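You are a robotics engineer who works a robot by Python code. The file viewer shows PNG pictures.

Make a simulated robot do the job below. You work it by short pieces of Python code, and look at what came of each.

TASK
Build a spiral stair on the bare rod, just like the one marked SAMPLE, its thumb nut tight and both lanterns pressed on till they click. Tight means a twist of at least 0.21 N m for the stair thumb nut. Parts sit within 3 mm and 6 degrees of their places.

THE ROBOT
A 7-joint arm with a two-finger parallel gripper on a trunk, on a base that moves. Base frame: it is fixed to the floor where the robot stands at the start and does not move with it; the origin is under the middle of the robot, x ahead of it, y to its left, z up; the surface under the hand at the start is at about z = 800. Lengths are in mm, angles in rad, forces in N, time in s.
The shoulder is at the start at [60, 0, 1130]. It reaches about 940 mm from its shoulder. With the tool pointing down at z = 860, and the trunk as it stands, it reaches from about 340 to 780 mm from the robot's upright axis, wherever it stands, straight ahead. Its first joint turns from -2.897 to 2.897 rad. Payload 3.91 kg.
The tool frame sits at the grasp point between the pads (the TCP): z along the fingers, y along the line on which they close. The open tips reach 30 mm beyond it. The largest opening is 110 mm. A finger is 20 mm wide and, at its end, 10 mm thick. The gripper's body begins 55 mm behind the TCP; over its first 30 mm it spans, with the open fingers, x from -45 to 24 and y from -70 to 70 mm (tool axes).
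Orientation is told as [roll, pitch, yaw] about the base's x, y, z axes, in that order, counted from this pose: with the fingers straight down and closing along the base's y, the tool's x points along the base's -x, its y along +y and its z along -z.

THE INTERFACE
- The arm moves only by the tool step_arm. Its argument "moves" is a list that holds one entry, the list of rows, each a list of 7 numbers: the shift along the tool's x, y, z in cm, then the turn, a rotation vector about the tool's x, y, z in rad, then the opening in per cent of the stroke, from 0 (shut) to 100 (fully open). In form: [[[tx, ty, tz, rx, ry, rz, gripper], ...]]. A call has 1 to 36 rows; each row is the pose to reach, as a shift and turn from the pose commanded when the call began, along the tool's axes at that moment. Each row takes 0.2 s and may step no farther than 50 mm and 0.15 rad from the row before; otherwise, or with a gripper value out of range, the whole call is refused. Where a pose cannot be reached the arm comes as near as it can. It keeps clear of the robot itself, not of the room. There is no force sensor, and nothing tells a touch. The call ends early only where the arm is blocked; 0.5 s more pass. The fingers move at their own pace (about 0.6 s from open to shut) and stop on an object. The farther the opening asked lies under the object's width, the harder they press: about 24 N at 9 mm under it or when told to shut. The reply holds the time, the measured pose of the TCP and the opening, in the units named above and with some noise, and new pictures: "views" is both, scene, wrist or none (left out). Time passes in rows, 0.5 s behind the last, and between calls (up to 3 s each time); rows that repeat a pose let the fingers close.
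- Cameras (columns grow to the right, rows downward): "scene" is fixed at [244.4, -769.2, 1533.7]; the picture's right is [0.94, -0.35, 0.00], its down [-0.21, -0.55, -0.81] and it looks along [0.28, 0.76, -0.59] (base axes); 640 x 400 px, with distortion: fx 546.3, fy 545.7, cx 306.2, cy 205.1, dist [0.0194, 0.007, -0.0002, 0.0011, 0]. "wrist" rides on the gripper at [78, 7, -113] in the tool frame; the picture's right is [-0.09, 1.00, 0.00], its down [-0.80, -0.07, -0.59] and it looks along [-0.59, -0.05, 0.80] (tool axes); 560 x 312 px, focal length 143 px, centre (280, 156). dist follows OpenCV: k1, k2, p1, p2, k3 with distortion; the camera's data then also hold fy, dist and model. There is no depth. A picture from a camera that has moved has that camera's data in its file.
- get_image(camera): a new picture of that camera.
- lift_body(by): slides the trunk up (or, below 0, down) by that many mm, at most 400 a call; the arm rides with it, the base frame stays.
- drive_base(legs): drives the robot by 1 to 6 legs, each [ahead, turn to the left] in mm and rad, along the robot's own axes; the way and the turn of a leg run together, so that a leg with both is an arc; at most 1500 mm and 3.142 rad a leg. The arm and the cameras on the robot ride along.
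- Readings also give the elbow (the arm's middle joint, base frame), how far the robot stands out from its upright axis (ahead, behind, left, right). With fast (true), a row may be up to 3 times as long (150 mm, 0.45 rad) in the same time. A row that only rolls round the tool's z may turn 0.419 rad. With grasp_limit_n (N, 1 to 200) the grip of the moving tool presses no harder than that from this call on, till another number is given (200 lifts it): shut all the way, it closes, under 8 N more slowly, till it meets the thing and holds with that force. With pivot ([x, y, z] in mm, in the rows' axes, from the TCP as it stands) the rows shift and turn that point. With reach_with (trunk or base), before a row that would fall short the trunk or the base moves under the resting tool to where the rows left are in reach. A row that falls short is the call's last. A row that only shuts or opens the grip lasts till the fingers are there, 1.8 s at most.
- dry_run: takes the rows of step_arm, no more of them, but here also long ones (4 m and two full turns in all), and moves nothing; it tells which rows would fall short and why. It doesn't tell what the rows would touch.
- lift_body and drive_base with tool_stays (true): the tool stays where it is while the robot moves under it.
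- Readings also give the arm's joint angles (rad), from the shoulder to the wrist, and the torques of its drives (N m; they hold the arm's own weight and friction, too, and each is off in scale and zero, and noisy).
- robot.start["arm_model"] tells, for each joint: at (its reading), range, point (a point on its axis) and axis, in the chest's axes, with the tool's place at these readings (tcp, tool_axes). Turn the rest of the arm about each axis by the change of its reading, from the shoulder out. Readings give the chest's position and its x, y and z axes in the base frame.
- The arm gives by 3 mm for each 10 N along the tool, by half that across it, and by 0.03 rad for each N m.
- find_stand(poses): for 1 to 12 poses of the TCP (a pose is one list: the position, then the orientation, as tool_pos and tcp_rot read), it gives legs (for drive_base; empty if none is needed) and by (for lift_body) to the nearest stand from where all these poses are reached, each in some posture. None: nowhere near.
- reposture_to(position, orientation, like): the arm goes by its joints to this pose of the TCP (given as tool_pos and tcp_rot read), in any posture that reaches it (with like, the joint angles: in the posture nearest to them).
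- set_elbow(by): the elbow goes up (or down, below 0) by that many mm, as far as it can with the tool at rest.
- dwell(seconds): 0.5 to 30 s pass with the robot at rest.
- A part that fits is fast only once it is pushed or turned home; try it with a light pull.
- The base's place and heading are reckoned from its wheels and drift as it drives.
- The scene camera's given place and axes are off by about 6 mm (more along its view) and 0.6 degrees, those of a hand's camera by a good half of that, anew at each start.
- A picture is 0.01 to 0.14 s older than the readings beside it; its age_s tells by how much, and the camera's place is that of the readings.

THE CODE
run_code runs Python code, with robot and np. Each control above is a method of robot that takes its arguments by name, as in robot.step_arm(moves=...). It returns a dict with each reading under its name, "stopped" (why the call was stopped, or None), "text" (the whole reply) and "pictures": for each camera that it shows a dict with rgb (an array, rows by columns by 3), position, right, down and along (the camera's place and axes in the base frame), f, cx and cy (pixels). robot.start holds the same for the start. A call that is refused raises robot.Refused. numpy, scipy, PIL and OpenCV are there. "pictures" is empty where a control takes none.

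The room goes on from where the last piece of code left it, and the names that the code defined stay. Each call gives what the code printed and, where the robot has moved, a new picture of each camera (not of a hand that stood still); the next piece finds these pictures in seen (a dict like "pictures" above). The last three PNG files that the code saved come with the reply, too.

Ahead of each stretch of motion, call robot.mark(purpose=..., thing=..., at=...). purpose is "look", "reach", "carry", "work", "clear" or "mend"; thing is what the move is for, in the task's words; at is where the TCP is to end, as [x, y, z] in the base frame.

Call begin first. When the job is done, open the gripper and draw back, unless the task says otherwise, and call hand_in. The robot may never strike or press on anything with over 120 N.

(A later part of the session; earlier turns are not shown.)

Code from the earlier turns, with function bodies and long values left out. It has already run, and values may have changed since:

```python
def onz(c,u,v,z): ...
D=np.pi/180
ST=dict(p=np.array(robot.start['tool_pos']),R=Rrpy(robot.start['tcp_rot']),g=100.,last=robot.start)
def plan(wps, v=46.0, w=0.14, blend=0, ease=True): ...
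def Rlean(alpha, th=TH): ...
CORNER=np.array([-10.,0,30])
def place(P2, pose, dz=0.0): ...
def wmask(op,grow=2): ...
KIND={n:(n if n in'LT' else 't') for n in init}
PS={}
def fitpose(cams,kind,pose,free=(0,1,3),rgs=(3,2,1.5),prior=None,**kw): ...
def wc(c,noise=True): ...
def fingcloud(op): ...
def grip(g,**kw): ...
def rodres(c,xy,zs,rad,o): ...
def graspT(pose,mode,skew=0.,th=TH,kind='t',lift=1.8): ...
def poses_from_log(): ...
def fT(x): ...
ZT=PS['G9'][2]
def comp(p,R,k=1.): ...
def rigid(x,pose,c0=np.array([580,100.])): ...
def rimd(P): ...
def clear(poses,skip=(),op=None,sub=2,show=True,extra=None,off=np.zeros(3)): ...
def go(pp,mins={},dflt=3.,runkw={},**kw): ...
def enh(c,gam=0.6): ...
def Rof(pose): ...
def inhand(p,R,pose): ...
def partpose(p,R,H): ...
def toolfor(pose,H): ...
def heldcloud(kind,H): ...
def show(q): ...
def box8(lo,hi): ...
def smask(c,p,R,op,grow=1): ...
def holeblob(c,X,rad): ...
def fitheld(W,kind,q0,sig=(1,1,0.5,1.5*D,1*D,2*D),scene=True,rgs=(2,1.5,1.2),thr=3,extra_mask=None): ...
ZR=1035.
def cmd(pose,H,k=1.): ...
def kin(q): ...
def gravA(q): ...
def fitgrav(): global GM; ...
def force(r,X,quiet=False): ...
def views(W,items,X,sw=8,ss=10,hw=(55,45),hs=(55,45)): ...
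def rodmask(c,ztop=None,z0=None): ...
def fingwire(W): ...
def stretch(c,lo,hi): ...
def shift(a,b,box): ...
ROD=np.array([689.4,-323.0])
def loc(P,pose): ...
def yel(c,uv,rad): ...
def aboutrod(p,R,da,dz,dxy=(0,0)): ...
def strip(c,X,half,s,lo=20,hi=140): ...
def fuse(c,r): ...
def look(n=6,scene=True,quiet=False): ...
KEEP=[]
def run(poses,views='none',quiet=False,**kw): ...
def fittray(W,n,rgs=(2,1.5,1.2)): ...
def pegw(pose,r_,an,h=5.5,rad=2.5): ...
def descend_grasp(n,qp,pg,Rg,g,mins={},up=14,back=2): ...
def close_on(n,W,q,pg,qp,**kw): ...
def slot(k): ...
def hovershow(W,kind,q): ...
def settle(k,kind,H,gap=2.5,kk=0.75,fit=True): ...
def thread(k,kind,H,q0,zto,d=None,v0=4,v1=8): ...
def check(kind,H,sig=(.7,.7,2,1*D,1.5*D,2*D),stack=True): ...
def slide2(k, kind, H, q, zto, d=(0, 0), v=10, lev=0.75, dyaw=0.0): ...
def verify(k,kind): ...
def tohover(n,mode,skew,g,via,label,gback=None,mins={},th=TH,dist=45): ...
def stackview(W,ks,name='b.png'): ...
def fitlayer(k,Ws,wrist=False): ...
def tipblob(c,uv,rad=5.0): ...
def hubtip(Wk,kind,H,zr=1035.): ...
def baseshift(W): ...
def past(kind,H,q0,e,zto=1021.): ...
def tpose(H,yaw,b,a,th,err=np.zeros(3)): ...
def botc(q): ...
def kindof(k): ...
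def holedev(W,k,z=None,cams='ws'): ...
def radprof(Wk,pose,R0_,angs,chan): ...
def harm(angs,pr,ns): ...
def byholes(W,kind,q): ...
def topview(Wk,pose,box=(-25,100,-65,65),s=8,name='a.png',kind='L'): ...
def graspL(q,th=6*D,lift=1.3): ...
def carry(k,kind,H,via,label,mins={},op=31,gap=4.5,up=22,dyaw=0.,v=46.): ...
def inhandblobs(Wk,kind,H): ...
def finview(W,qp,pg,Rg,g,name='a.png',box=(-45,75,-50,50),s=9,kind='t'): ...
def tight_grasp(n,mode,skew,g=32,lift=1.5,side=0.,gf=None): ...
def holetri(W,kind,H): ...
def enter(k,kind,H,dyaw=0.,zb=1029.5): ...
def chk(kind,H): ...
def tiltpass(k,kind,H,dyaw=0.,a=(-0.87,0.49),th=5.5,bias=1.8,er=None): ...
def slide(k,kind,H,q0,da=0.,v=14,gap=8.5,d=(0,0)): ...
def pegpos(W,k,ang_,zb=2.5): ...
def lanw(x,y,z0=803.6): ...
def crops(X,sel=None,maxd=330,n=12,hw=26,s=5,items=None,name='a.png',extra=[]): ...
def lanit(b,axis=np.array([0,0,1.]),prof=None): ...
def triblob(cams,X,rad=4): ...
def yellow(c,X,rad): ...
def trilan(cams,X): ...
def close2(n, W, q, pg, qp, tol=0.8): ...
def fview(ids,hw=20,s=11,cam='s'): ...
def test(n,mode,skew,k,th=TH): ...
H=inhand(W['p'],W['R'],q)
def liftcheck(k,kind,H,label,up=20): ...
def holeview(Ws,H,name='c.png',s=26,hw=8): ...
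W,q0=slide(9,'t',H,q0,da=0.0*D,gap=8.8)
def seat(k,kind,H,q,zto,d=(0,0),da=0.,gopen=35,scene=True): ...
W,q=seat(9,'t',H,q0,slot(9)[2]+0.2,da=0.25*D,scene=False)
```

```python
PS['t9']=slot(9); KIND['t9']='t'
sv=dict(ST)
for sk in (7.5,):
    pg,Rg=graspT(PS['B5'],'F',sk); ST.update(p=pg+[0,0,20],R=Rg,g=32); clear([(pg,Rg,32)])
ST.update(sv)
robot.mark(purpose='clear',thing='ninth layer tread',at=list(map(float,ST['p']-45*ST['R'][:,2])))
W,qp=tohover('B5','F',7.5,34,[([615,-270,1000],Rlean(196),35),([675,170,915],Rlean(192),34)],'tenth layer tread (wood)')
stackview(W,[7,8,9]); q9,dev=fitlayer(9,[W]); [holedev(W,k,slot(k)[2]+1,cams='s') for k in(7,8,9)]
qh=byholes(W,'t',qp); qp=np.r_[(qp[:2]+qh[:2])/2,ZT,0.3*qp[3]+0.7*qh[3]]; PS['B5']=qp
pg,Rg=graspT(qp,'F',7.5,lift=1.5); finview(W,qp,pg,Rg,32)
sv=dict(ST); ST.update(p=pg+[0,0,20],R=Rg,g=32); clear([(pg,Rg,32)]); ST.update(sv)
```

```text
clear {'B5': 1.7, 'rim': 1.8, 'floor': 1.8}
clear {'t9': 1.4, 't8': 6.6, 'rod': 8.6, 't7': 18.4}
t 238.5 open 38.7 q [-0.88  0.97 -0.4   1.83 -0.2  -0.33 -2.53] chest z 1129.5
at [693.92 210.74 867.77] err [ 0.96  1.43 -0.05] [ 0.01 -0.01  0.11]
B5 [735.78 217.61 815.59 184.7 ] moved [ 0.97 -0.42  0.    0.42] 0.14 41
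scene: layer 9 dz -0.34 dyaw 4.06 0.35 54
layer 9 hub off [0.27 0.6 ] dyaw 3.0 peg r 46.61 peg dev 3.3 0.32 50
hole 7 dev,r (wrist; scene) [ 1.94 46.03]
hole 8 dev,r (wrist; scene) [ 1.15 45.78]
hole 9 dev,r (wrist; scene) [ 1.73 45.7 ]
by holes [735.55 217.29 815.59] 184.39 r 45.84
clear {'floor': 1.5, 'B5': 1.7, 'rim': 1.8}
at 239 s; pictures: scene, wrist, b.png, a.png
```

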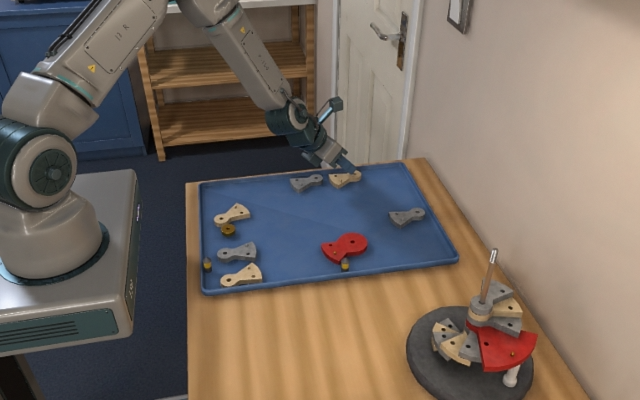

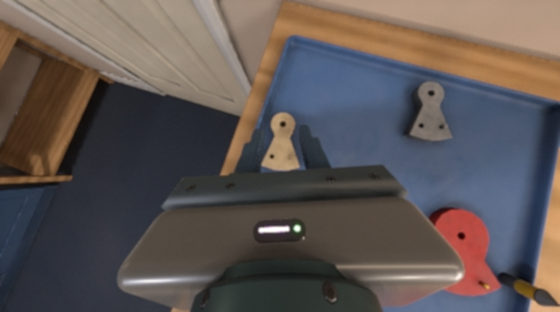

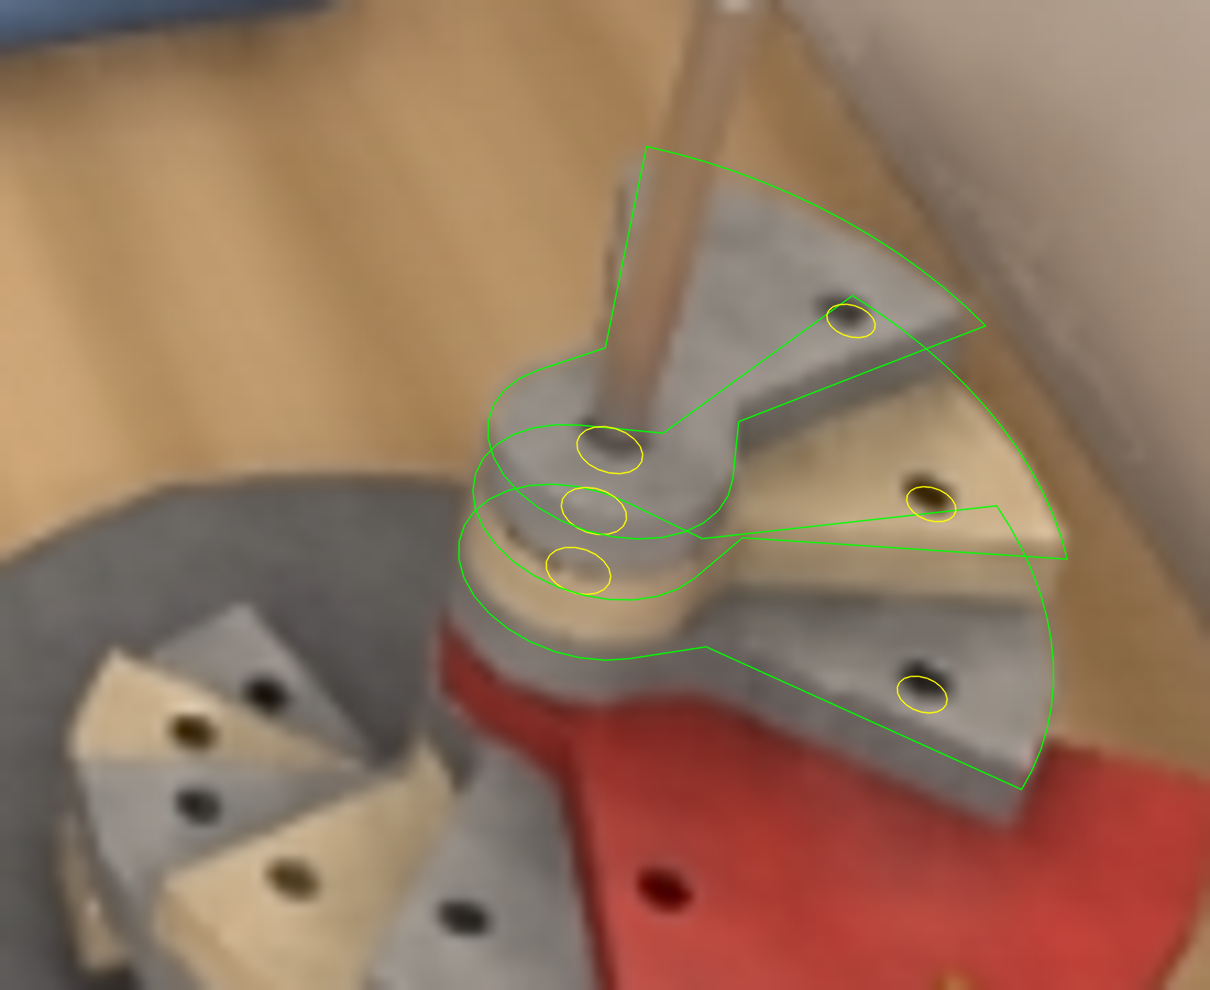

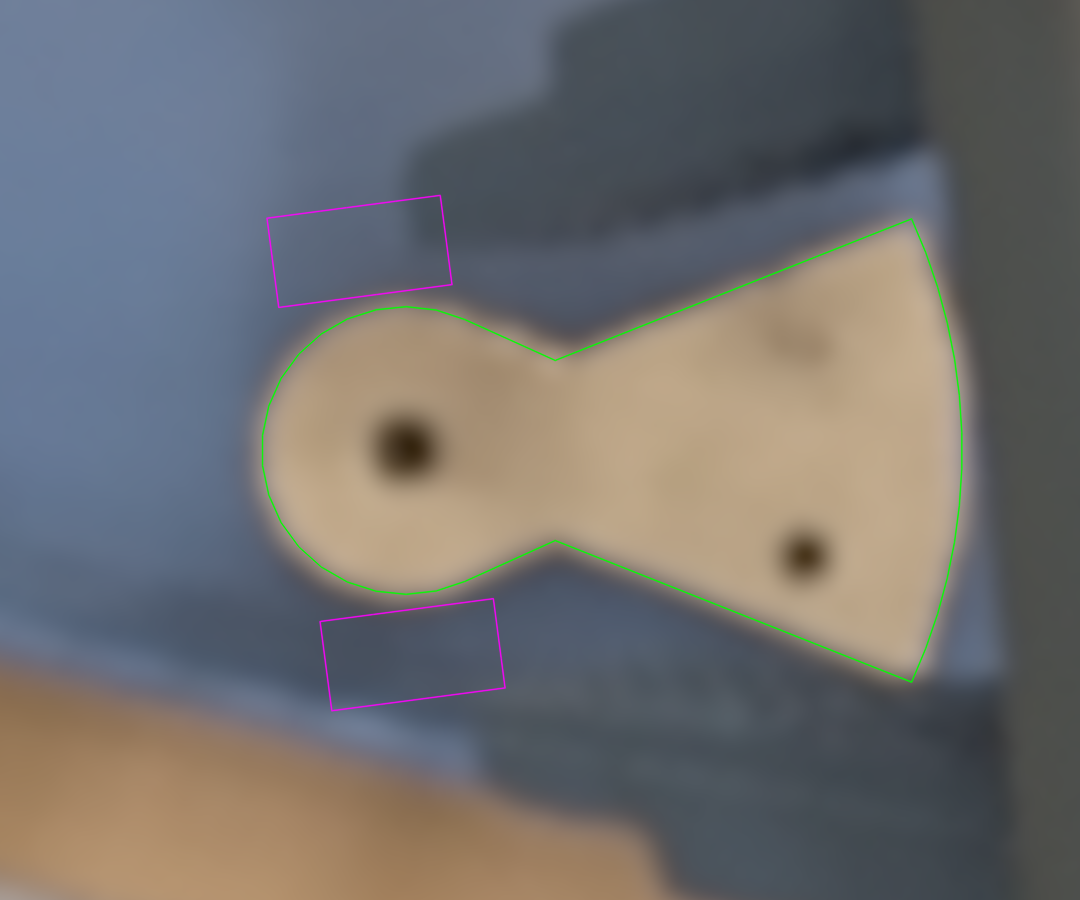

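```python
def axial_grasp(n,skew,g,side=0.,back=15,mode='F'):
    pg,Rg=graspT(PS[n],mode,skew,lift=1.5); pg=pg+side*Rg[:,1]; pc,Rc=comp(pg,Rg,1.)
    r=go(plan([(pc-back*Rg[:,2],Rc,g,16)],blend=0.8),{n:0.5,'rim':0.8},off=ST['err']); W=look(); q=fittray(W,n); qh=byholes(W,KIND[n],q); q[:2]=(q[:2]+qh[:2])/2; q[3]=0.3*q[3]+0.7*qh[3]; PS[n]=q
    pg,_=graspT(q,mode,skew,lift=1.5); pg=pg+side*Rg[:,1]; d=pg-W['p']; print('corr',(d-back*Rg[:,2]).round(2))
    pc=ST['p']+d
    r=go(plan([(pc-(back-3)*Rg[:,2],Rc,g,3),(pc,Rc,g,6)],blend=0.6),{'floor':0.8,n:0.3,'rim':0.8},off=ST['err']); W=look(); print('off target',(W['p']-pg).round(2)); force(r,pg)
    q2=fittray(W,n); return W,q2,pg,q
print(Rg[:,1])
W,q,pg,qp=axial_grasp('B5',7.5,31.4,side=-0.15*np.sign(Rg[1,1]))
views(W,[('t',q)],place(np.array([[20.,0]]),q)[0],hw=(62,45))
```

```text
[ 0.20761715 -0.97821016  0.        ]
clear {'B5': 3.3, 'rim': 9.9, 'floor': 12.6}
t 240.0 open 34.4 q [-0.84  1.04 -0.36  1.74 -0.18 -0.32 -2.56] chest z 1129.7
at [712.6  212.11 845.17] err [ 0.05  0.96 -0.1 ] [-0.07 -0.04  0.06]
B5 [734.9  217.41 815.59 184.83] moved [-0.77 -0.04  0.    0.35] 0.14 20
by holes [734.95 217.37 815.59] 185.12 r 46.24
corr [0.2  0.3  0.05]
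clear {'B5': 1.1, 'floor': 1.5, 'rim': 2.4}
t 241.5 open 34.4 q [-0.82  1.08 -0.36  1.69 -0.19 -0.3  -2.56] chest z 1129.7
at [721.95 214.93 835.16] err [-0.61  1.39  0.98] [-0.02 -0.02  0.07]
off target [-0.66  0.43  1.08]
F on hand [-0.3  0.1  0.4] dtau [ 0.23 -0.03  0.06 -0.24 -0.05  0.12  0.03]
B5 [735.05 217.66 815.59 184.4 ] moved [ 0.12  0.27  0.   -0.63] 0.17 16
at 242 s; pictures: scene, wrist, a.png, b.png
```

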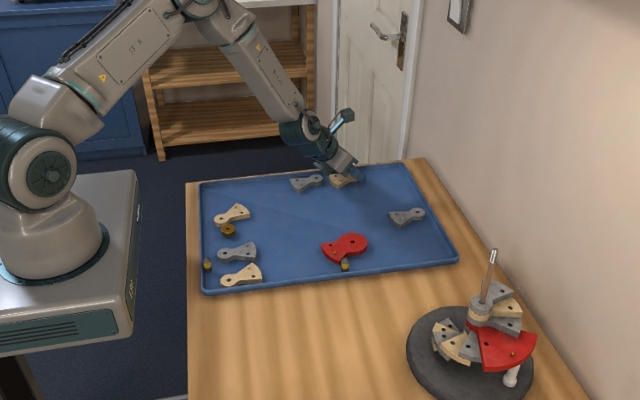

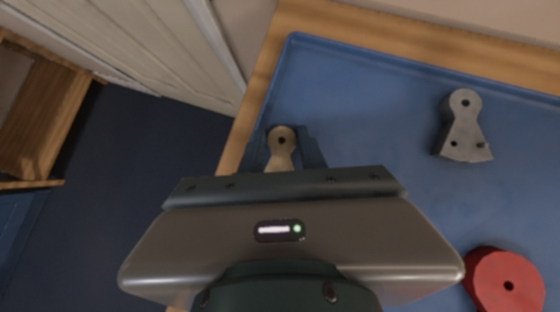

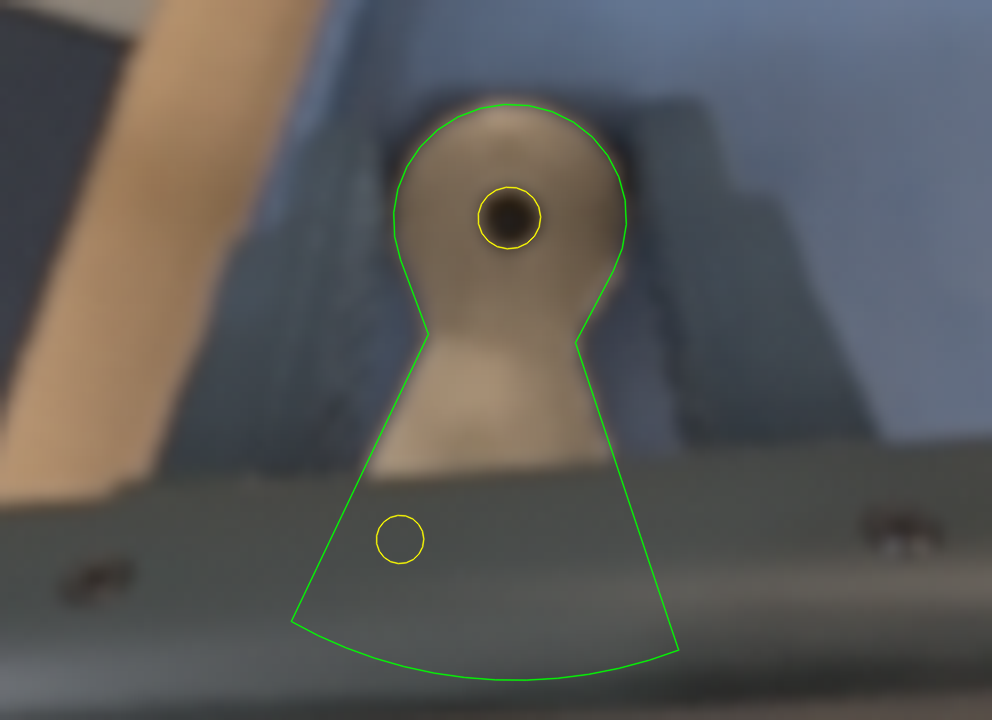

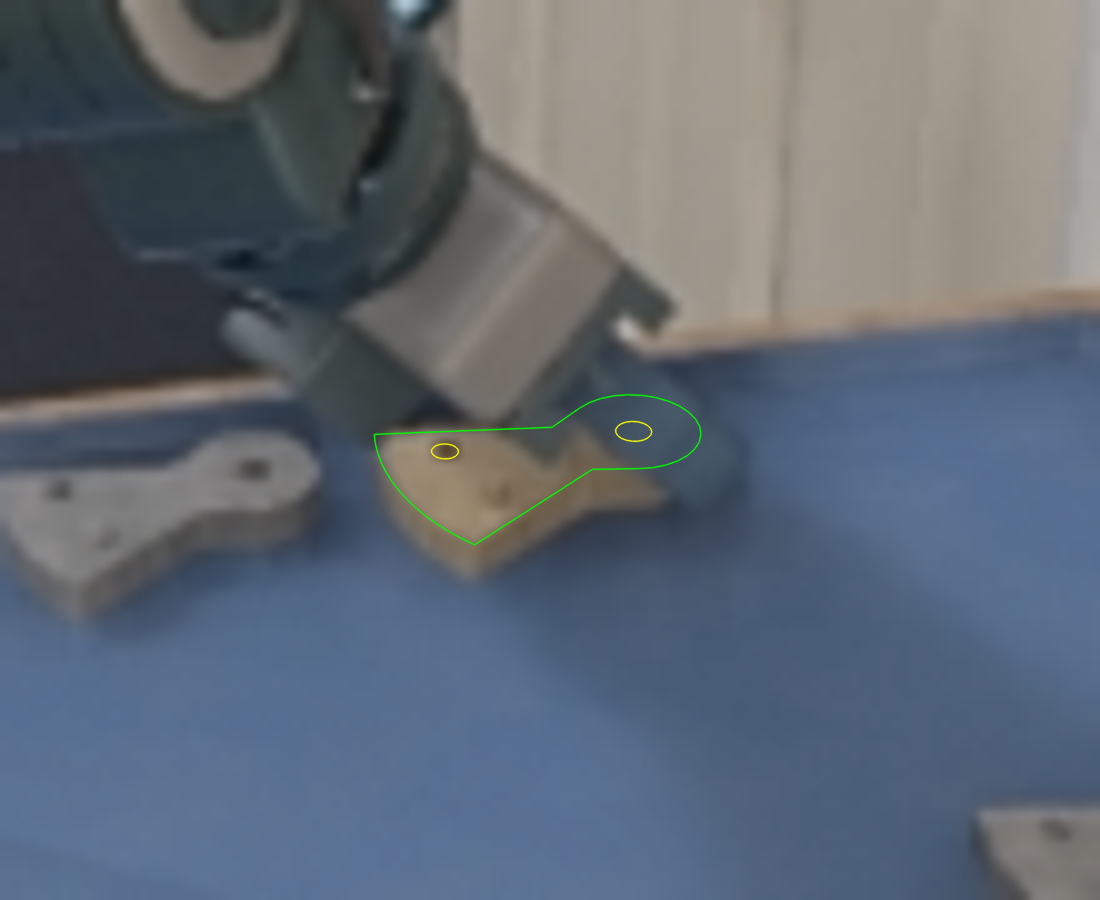

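```python
def closeF(n,W,q,pg,qp,tol=0.8):
    d=(pg+np.r_[q[:2]-qp[:2],0])-W['p']; y=W['R'][:,1]; d=d-y*(d@y)*0.5; d[2]=np.clip(d[2],-1,2); print('centre by',d.round(2)); p=ST['p']+d*(np.linalg.norm(d)>tol)
    r=run(([(p,ST['R'],ST['g'])] if np.linalg.norm(d)>tol else [])+[(p,ST['R'],0)]); W=look(); c=wc(W)
    qf,e,k=fitpose([(c,wmask(W['op'],1))],'t',np.r_[q[:3],qp[3]],rgs=(2,1.5,1.2),thr=2.5); A=onz(c,*holeblob(c,qf[:3],5.2),ZT); print(show(qf),k,A.round(2))
    cs=wc(W['scene']); X=place(np.array([[46*np.cos(-15*D),46*np.sin(-15*D)]]),qp)[0]; print('scene hole moved',(holeblob(cs,X,2.8)-holeblob(wc(KEEP[-3]['scene']),X,2.8)).round(2))
    q=np.r_[(qf[:2]+A[:2])/2,ZT,0.5*(qf[3]+qp[3])]; H=inhand(W['p'],W['R'],q); print('H',H[1].round(2),'corner z',(W['p']+W['R']@CORNER)[2].round(2)); return W,q,H
qp[3]=184.7*D
W,q,H=closeF('B5',W,q,pg,qp)
views(W,[('t',q)],place(np.array([[20.,0]]),q)[0],hw=(62,45))
```

```text
centre by [ 0.76 -0.   -1.  ]
t 242.2 open 30.4 q [-0.82  1.08 -0.36  1.69 -0.19 -0.3  -2.55] chest z 1129.8
at [721.91 214.91 835.03] err [-1.41  1.37  1.85] [ 0.02 -0.03  0.05]
[735.09 217.67 815.59 184.11] 14 [734.91 217.48 815.59]
scene hole moved [ 0.15 -0.95]
H [-3.09  0.1  23.38] corner z 806.05
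at 242 s; pictures: scene, wrist, a.png, b.png
```

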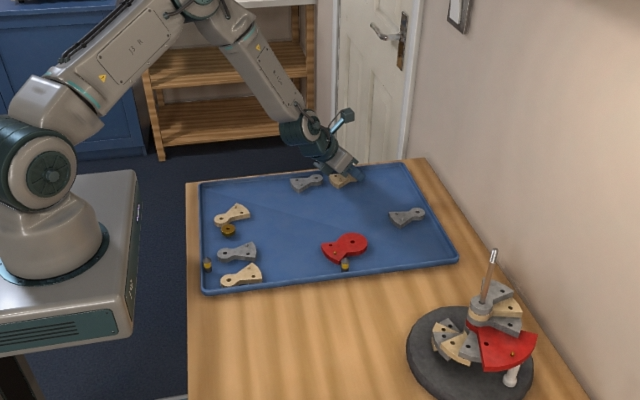

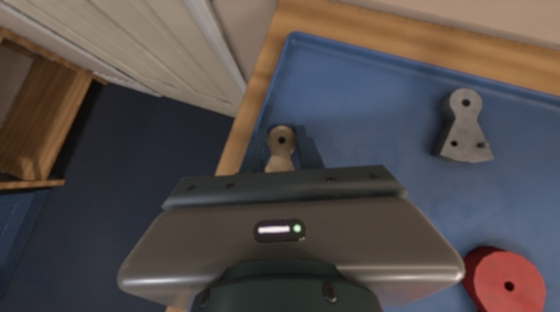

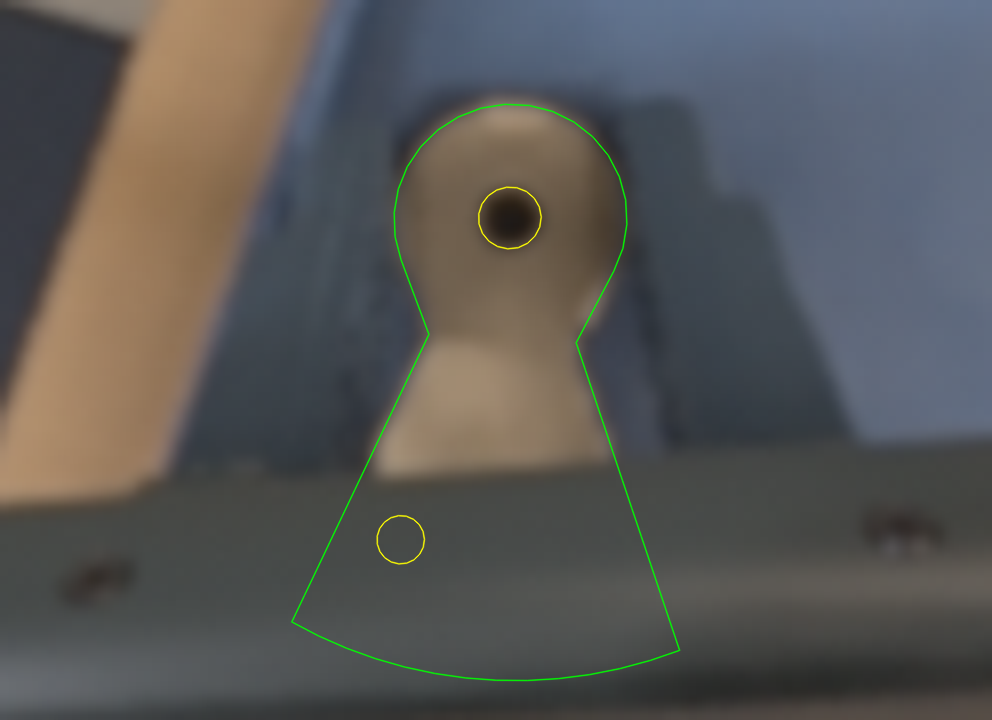

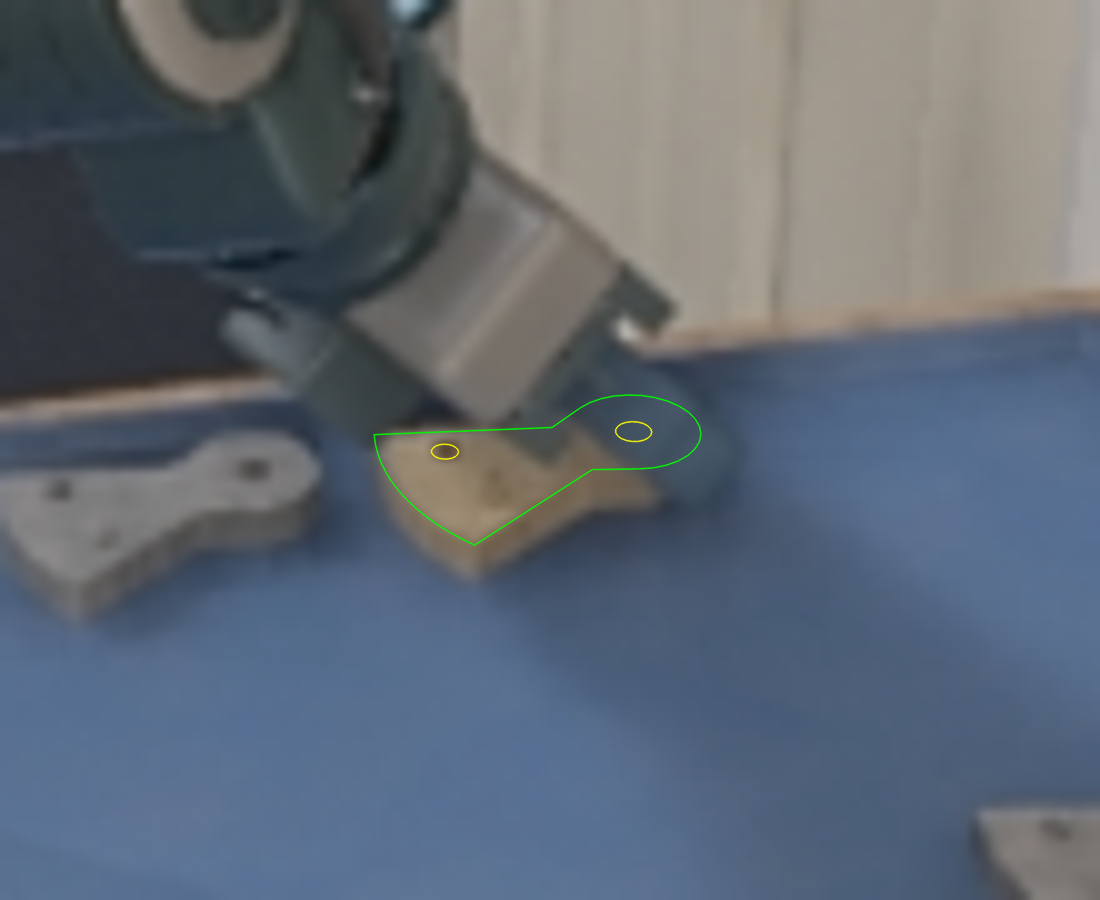

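```python
PS.pop('B5')
robot.mark(purpose='carry',thing='tenth layer tread (wood)',at=list(map(float,toolfor(slot(10),H)[0])))
r=run(plan([(ST['p']+[0,-1.5,20],ST['R'],0,14)])); W=look(); assert abs(W['op']-30.4)<1
q0=partpose(W['p'],W['R'],H); q,obs=fitheld(W,'t',q0,sig=(.7,.7,.5,1.5*D,1*D,2*D)); views(W,[('t',q0)],place(np.array([[20.,0]]),q0)[0],hw=(62,45))
assert abs(q[5]-q0[5])<3*D
EH=np.array([-0.1,0.5,0.6]); RO=np.array([0.1,0.4])
W,q0=carry(10,'t',H,[([700,140,950],Rlean(165),0),([690,-190,1078],Rlean(78),0)],'tenth layer tread (wood)',op=30.4,dyaw=1.8*D,up=0)
print('off',(botc(q0)-np.r_[ROD,ZR]).round(2)); q,obs=fitheld(W,'t',q0,sig=(.7,.7,.5,1.5*D,1*D,2*D)); views(W,[('t',q0)],place(np.array([[20.,0]]),q0)[0],hw=(62,45)); holeview([W],H)
```

```text
t 243.2 open 30.4 q [-0.82  1.03 -0.36  1.71 -0.21 -0.29 -2.55] chest z 1129.7
at [722.18 212.98 853.52] err [-1.14  0.93  0.35] [ 0.02 -0.02  0.07]
fit [735.23 215.69 834.2  184.37   0.22  -1.23] d [-0.04  0.04  0.12 -0.05  0.22 -1.22] sd [0.22 0.24 0.45 0.62 0.96 0.83] [14, 31] 0.48
held-rod 20.8 rows 21
clear {'rod': 12.6}
t 247.8 open 30.4 q [-0.36  1.23 -1.19  1.    0.34  1.3  -1.71] chest z 1129.9
at [ 694.87 -309.94 1071.88] err [-0.46  1.09  1.55] [0.01 0.16 0.19]
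by H [ 689.13 -322.02 1052.46   57.69    0.14    0.08]
off [-0.31  0.98  5.46]
fit [ 689.02 -322.35 1052.62   56.23   -0.11   -0.12] d [-0.11 -0.33  0.16 -1.46 -0.25 -0.19] sd [0.2  0.18 0.25 0.63 0.89 0.38] [13, 27] 0.46
px per mm: +x [-18.8  10.4] +y [10.3 18.4]
at 248 s; pictures: scene, wrist, a.png, b.png, c.png
```

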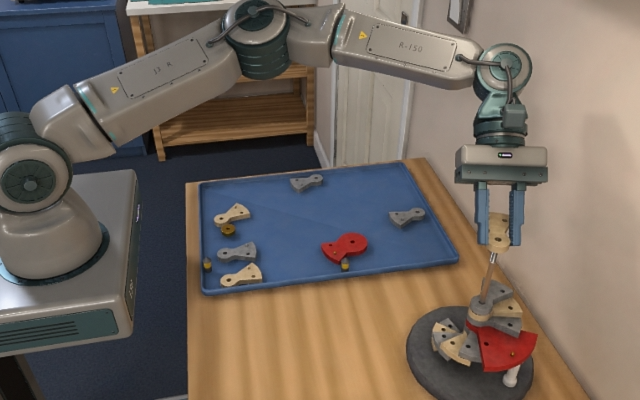

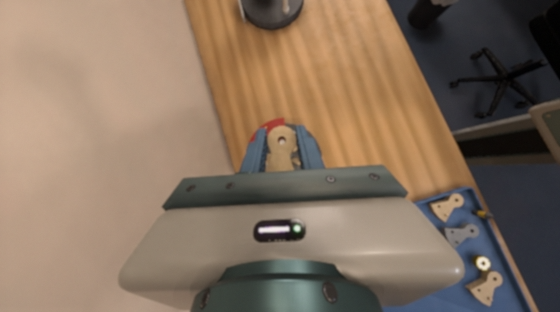

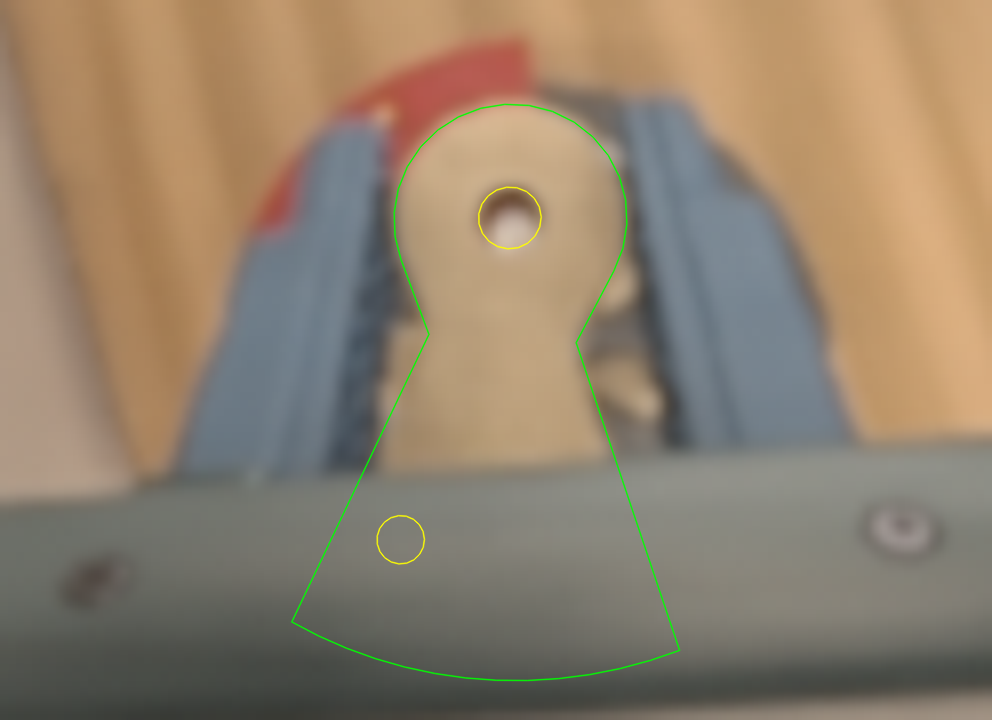

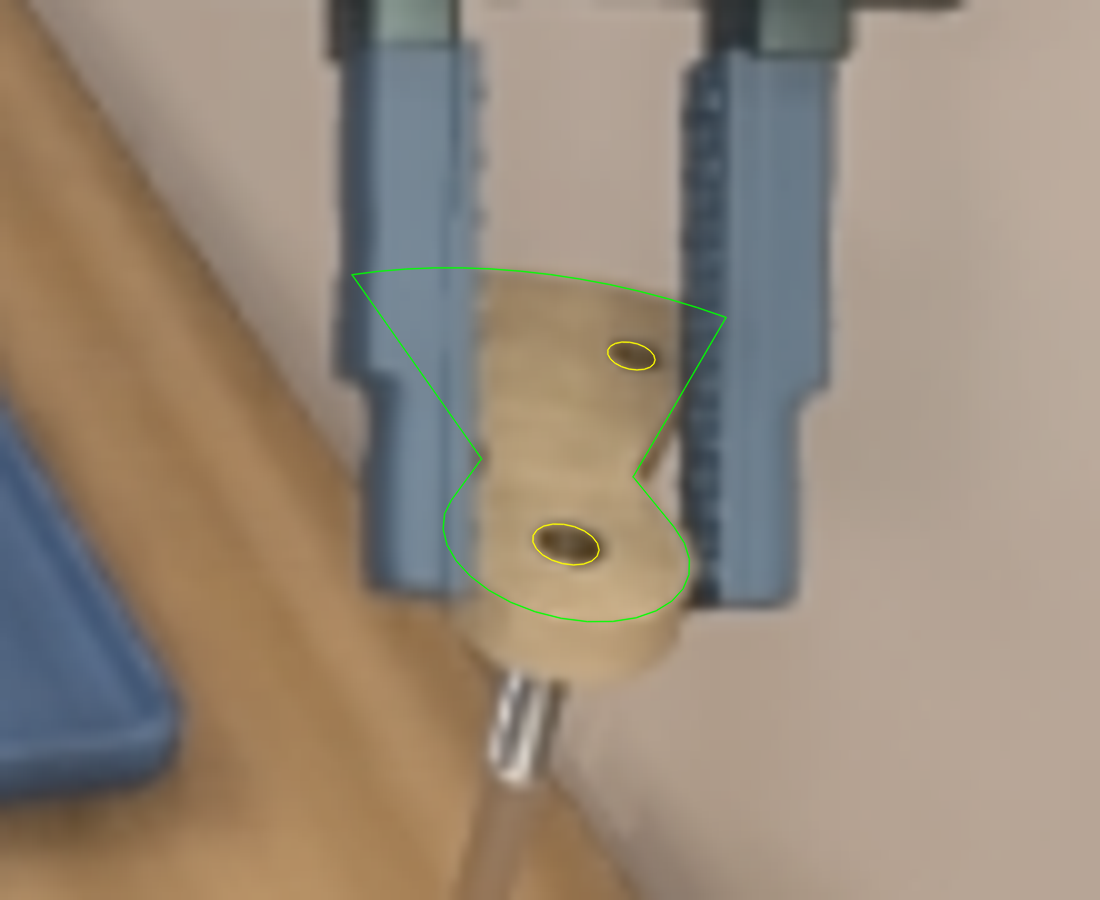

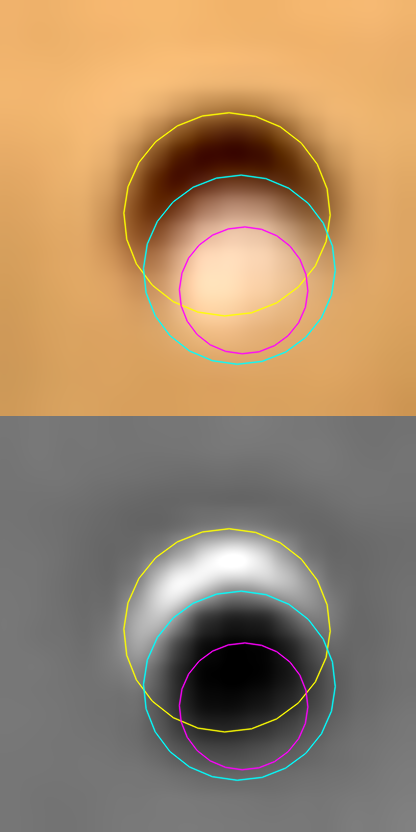

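```python
RO=np.array([0.0,0.15])
W,q0,d,F=enter(10,'t',H,1.8*D); holeview([W],H)
if q0[2]<1043.2 and F[2]<2.5:
    W,q0,d,F=tiltpass(10,'t',H,1.8*D,a=(-0.87,0.49),bias=1.9); views(W,[('t',q0)],place(np.array([[20.,0]]),q0)[0],hw=(62,45))
```

```text
clear {'rod': 11.1}
t 249.2 open 30.4 q [-0.35  1.24 -1.18  1.    0.34  1.29 -1.7 ] chest z 1129.9
at [ 696.23 -310.65 1061.08] err [0.8  1.08 1.4 ] [0.09 0.3  0.23]
by H [ 690.45 -322.7  1041.64   57.6     0.21    0.03] bottom [ 1.01  0.32 17.64]
F on hand [-1.3  1.1  1.3] dtau [ 0.34  0.33  0.46 -0.25  0.18 -0.33  0.01]
hole off by H: radial -2.58, turn 1.18 deg, droop -2.78 deg [-0.8 -0.2 -1.8 -0.2]
px per mm: +x [-20.   11.1] +y [11.  19.6]
clear {'rod': 7.3}
t 251.5 open 30.4 q [-0.36  1.27 -1.18  1.03  0.37  1.25 -1.69] chest z 1130.2
at [ 694.4  -311.66 1039.21] err [-0.12  0.07  1.32] [0.03 0.08 0.01]
by H [ 688.64 -323.72 1019.77   57.51    0.08    0.02] bottom [-0.77 -0.72 -4.23]
F on hand [0.1 0.1 0. ] dtau [ 0.18 -0.26  0.22 -0.12 -0.06  0.01 -0.02]
hole off by H: radial -0.38, turn -3.89 deg, droop -2.93 deg [1.7 0.3 3.7 0.2]
at 251 s; pictures: scene, wrist, c.png, a.png, b.png
```

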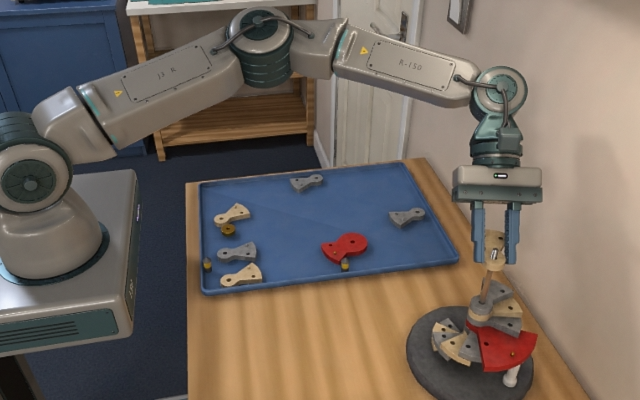

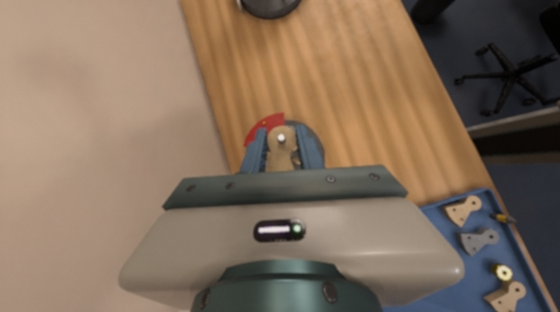

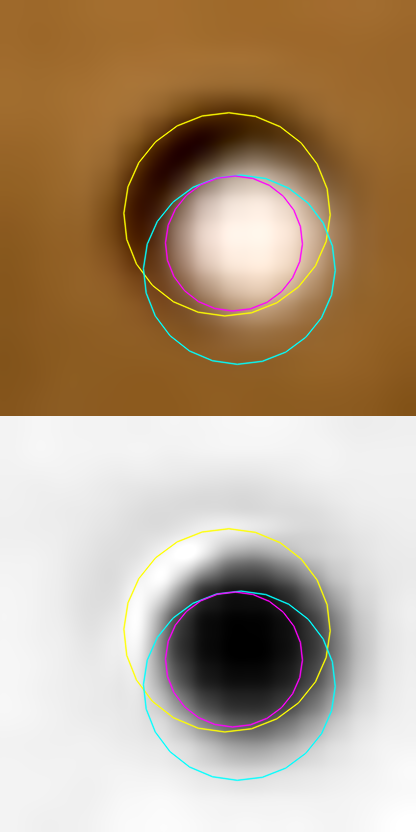

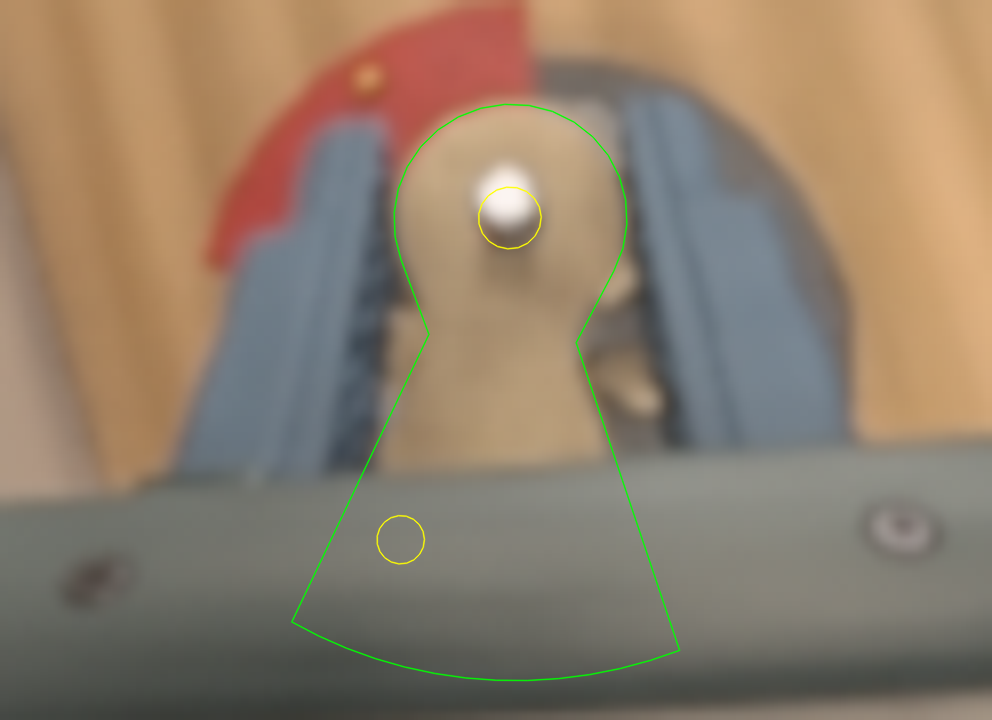

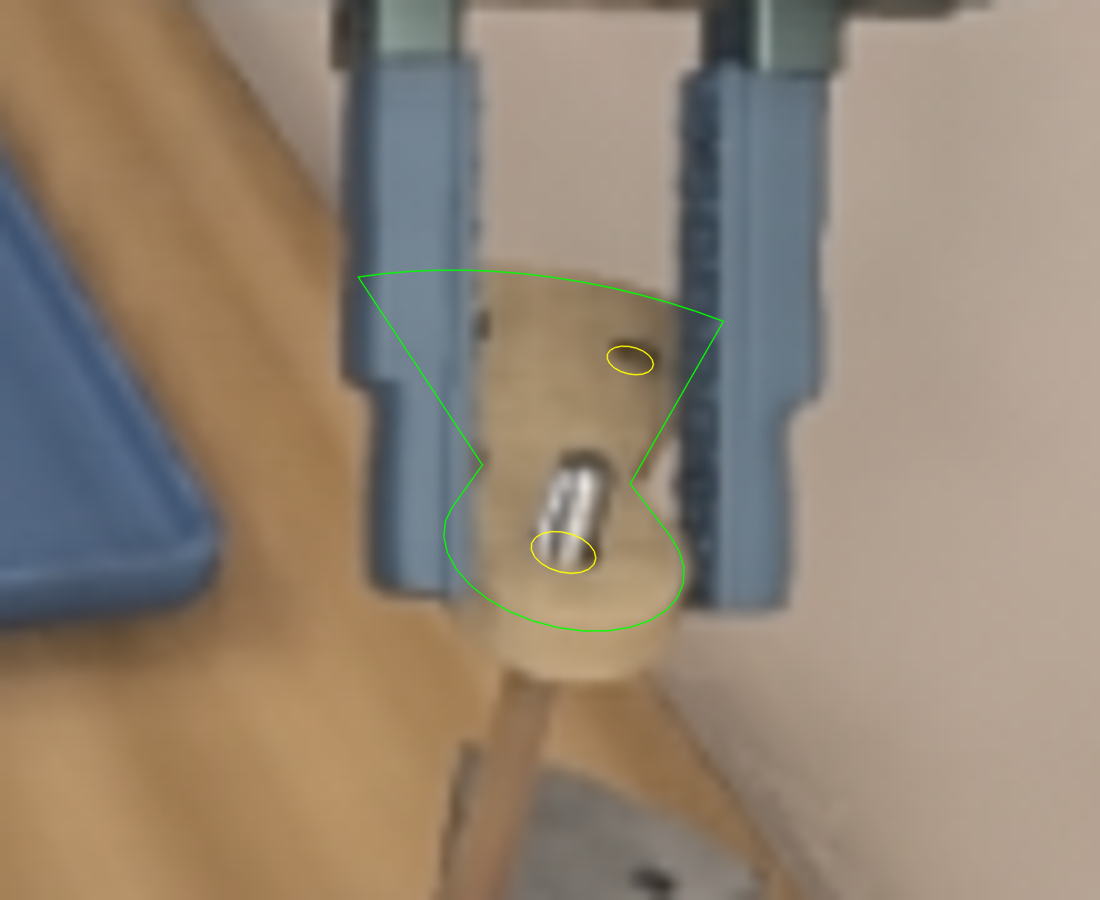

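```python
W,q0=slide(10,'t',H,q0,da=0.3*D,gap=9,d=(0.3,0.3)); holedev(W,9,slot(9)[2]+1,'s'); holedev(W,8,slot(8)[2]+1,'s');
```

```text
clear {'rod': 10.9, 't9': 11.5}
t 253.2 open 30.4 q [-0.36  1.36 -1.14  1.06  0.4   1.16 -1.64] chest z 1128.6
at [ 694.54 -310.41  966.6 ] err [-0.23  1.    0.19] [-0.02  0.08  0.11]
by H [ 688.86 -322.53  947.17   57.91    0.05    0.06] bottom [ -0.55   0.47 -76.83]
F on hand [-0.4  0.2  0.8] dtau [ 0.11  0.14  0.48 -0.31  0.08 -0.04  0.05]
hole off by H: radial -7.01, turn -0.89 deg, droop -9.55 deg [2.6 0.5 6.  0.4]
hole 10 dev,r (wrist; scene) [-0.3  40.   -4.55 44.92]
hole 9 dev,r (wrist; scene) [-1.57 47.56]
hole 8 dev,r (wrist; scene) [ 0.96 45.8 ]
at 253 s; pictures: scene, wrist, a.png, b.png
```

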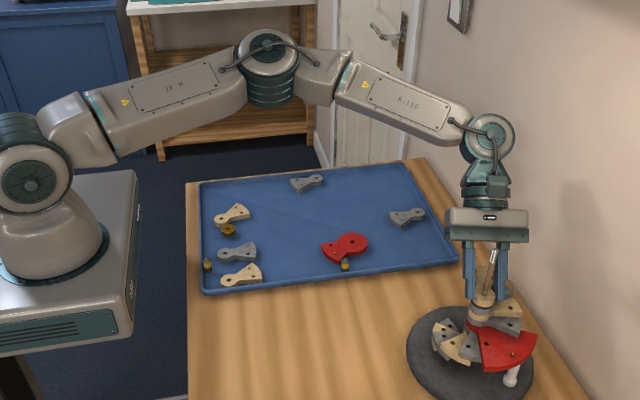

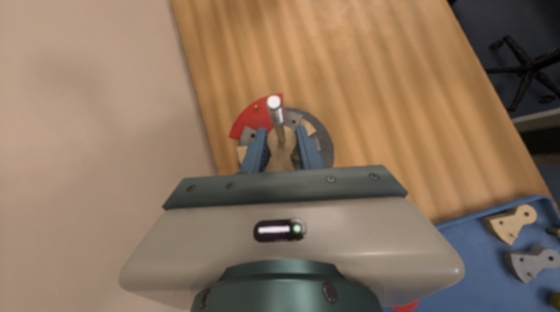

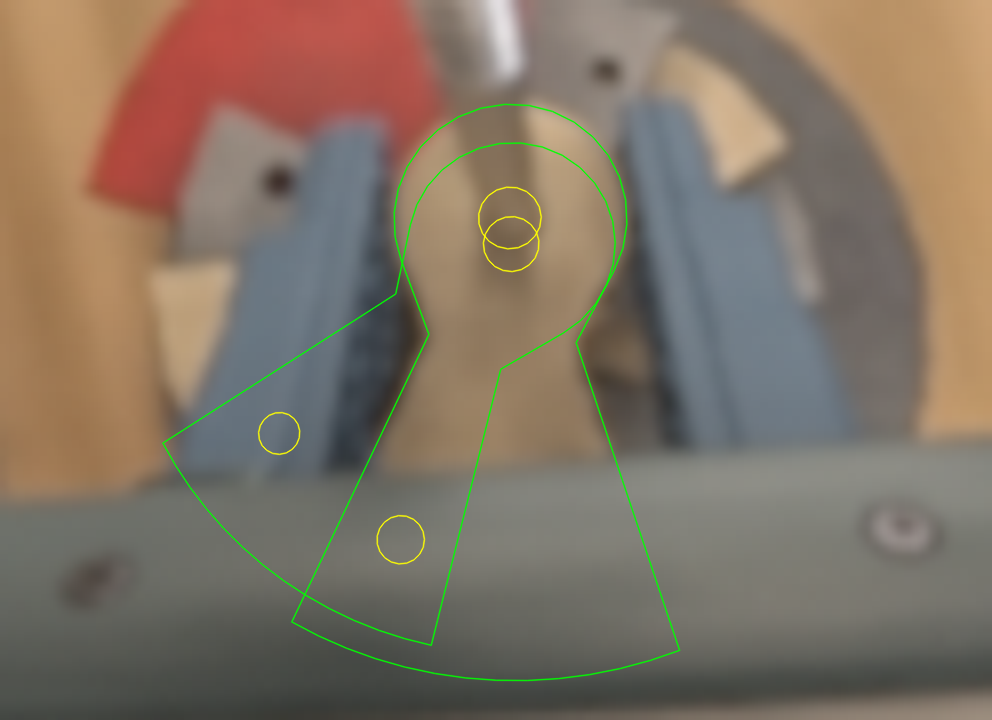

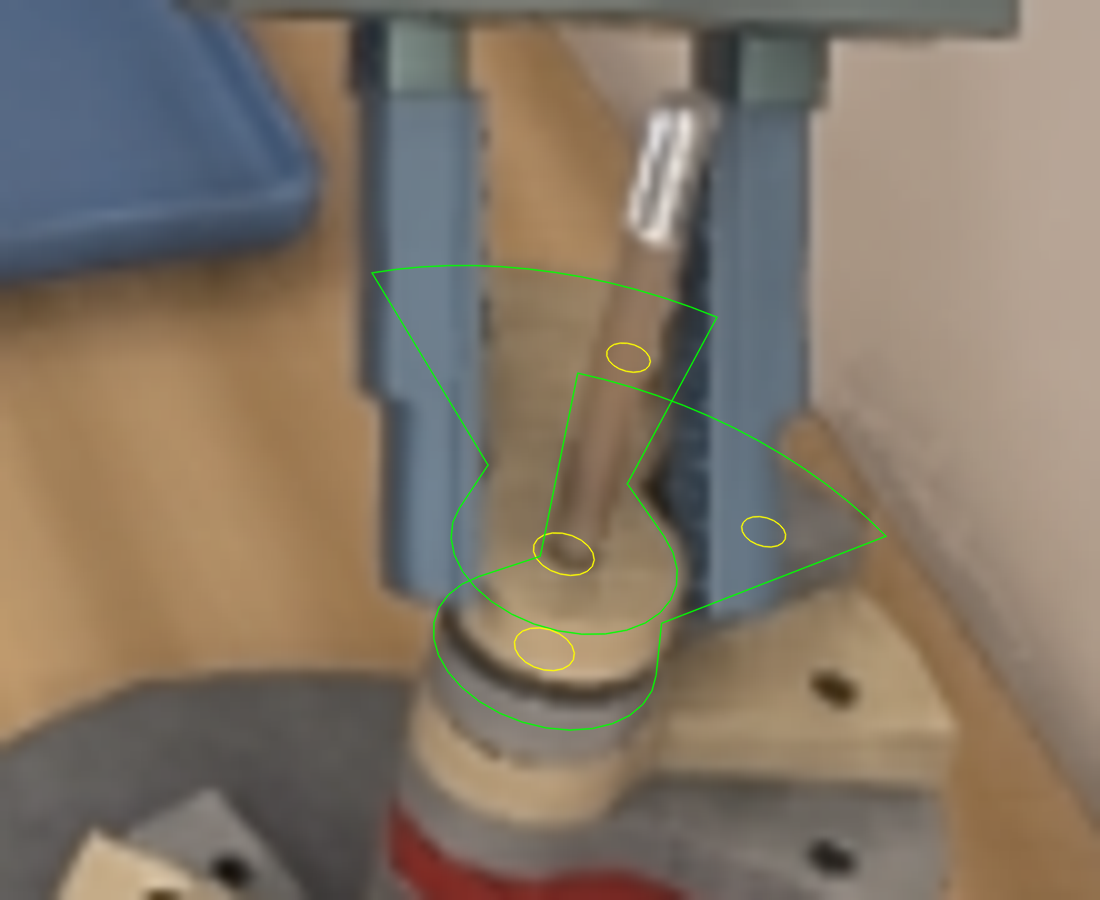

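```python
def lower(kind,H,q,zto,da=0.,d=(0,0),v=3):
    a=aboutrod(ST['p'],ST['R'],da,zto-q[2],d); m=aboutrod(ST['p'],ST['R'],da,0.25*(zto-q[2]),d)
    r=run(plan([(*m,0,2.5),(*a,0,v)],blend=0.5)); W=look(); q0=partpose(W['p'],W['R'],H); print('by H',show(q0)); F=force(r,q0[:3]); return W,q0,F
W0=W; W,q0,F=lower('t',H,q0,slot(10)[2]+1.0,da=0.2*D)
q,obs=fitheld(W,'t',q0,sig=(.7,.7,1,1.5*D,1*D,3*D),extra_mask=lambda c:rodmask(c,z0=q0[2]))
views(W,[('t',q0),('t',slot(9))],place(np.array([[20.,0]]),q0)[0],hw=(62,45),hs=(45,35),ss=13)
```

```text
t 254.2 open 30.4 q [-0.36  1.37 -1.14  1.05  0.4   1.16 -1.64] chest z 1128.6
at [ 695.26 -310.8   960.92] err [0.54 0.59 1.38] [-0.06  0.06 -0.09]
by H [ 689.59 -322.93  941.5    57.91    0.02    0.08]
F on hand [-0.1 -0.5  0.2] dtau [-0.26  0.13  0.26 -0.32  0.07  0.08  0.06]
fit [ 689.76 -322.78  942.36   57.52    0.33    0.96] d [ 0.17  0.15  0.86 -0.39  0.31  0.88] sd [0.21 0.26 0.33 0.65 0.95 0.52] [9, 25] 0.46
at 254 s; pictures: scene, wrist, a.png, b.png
```

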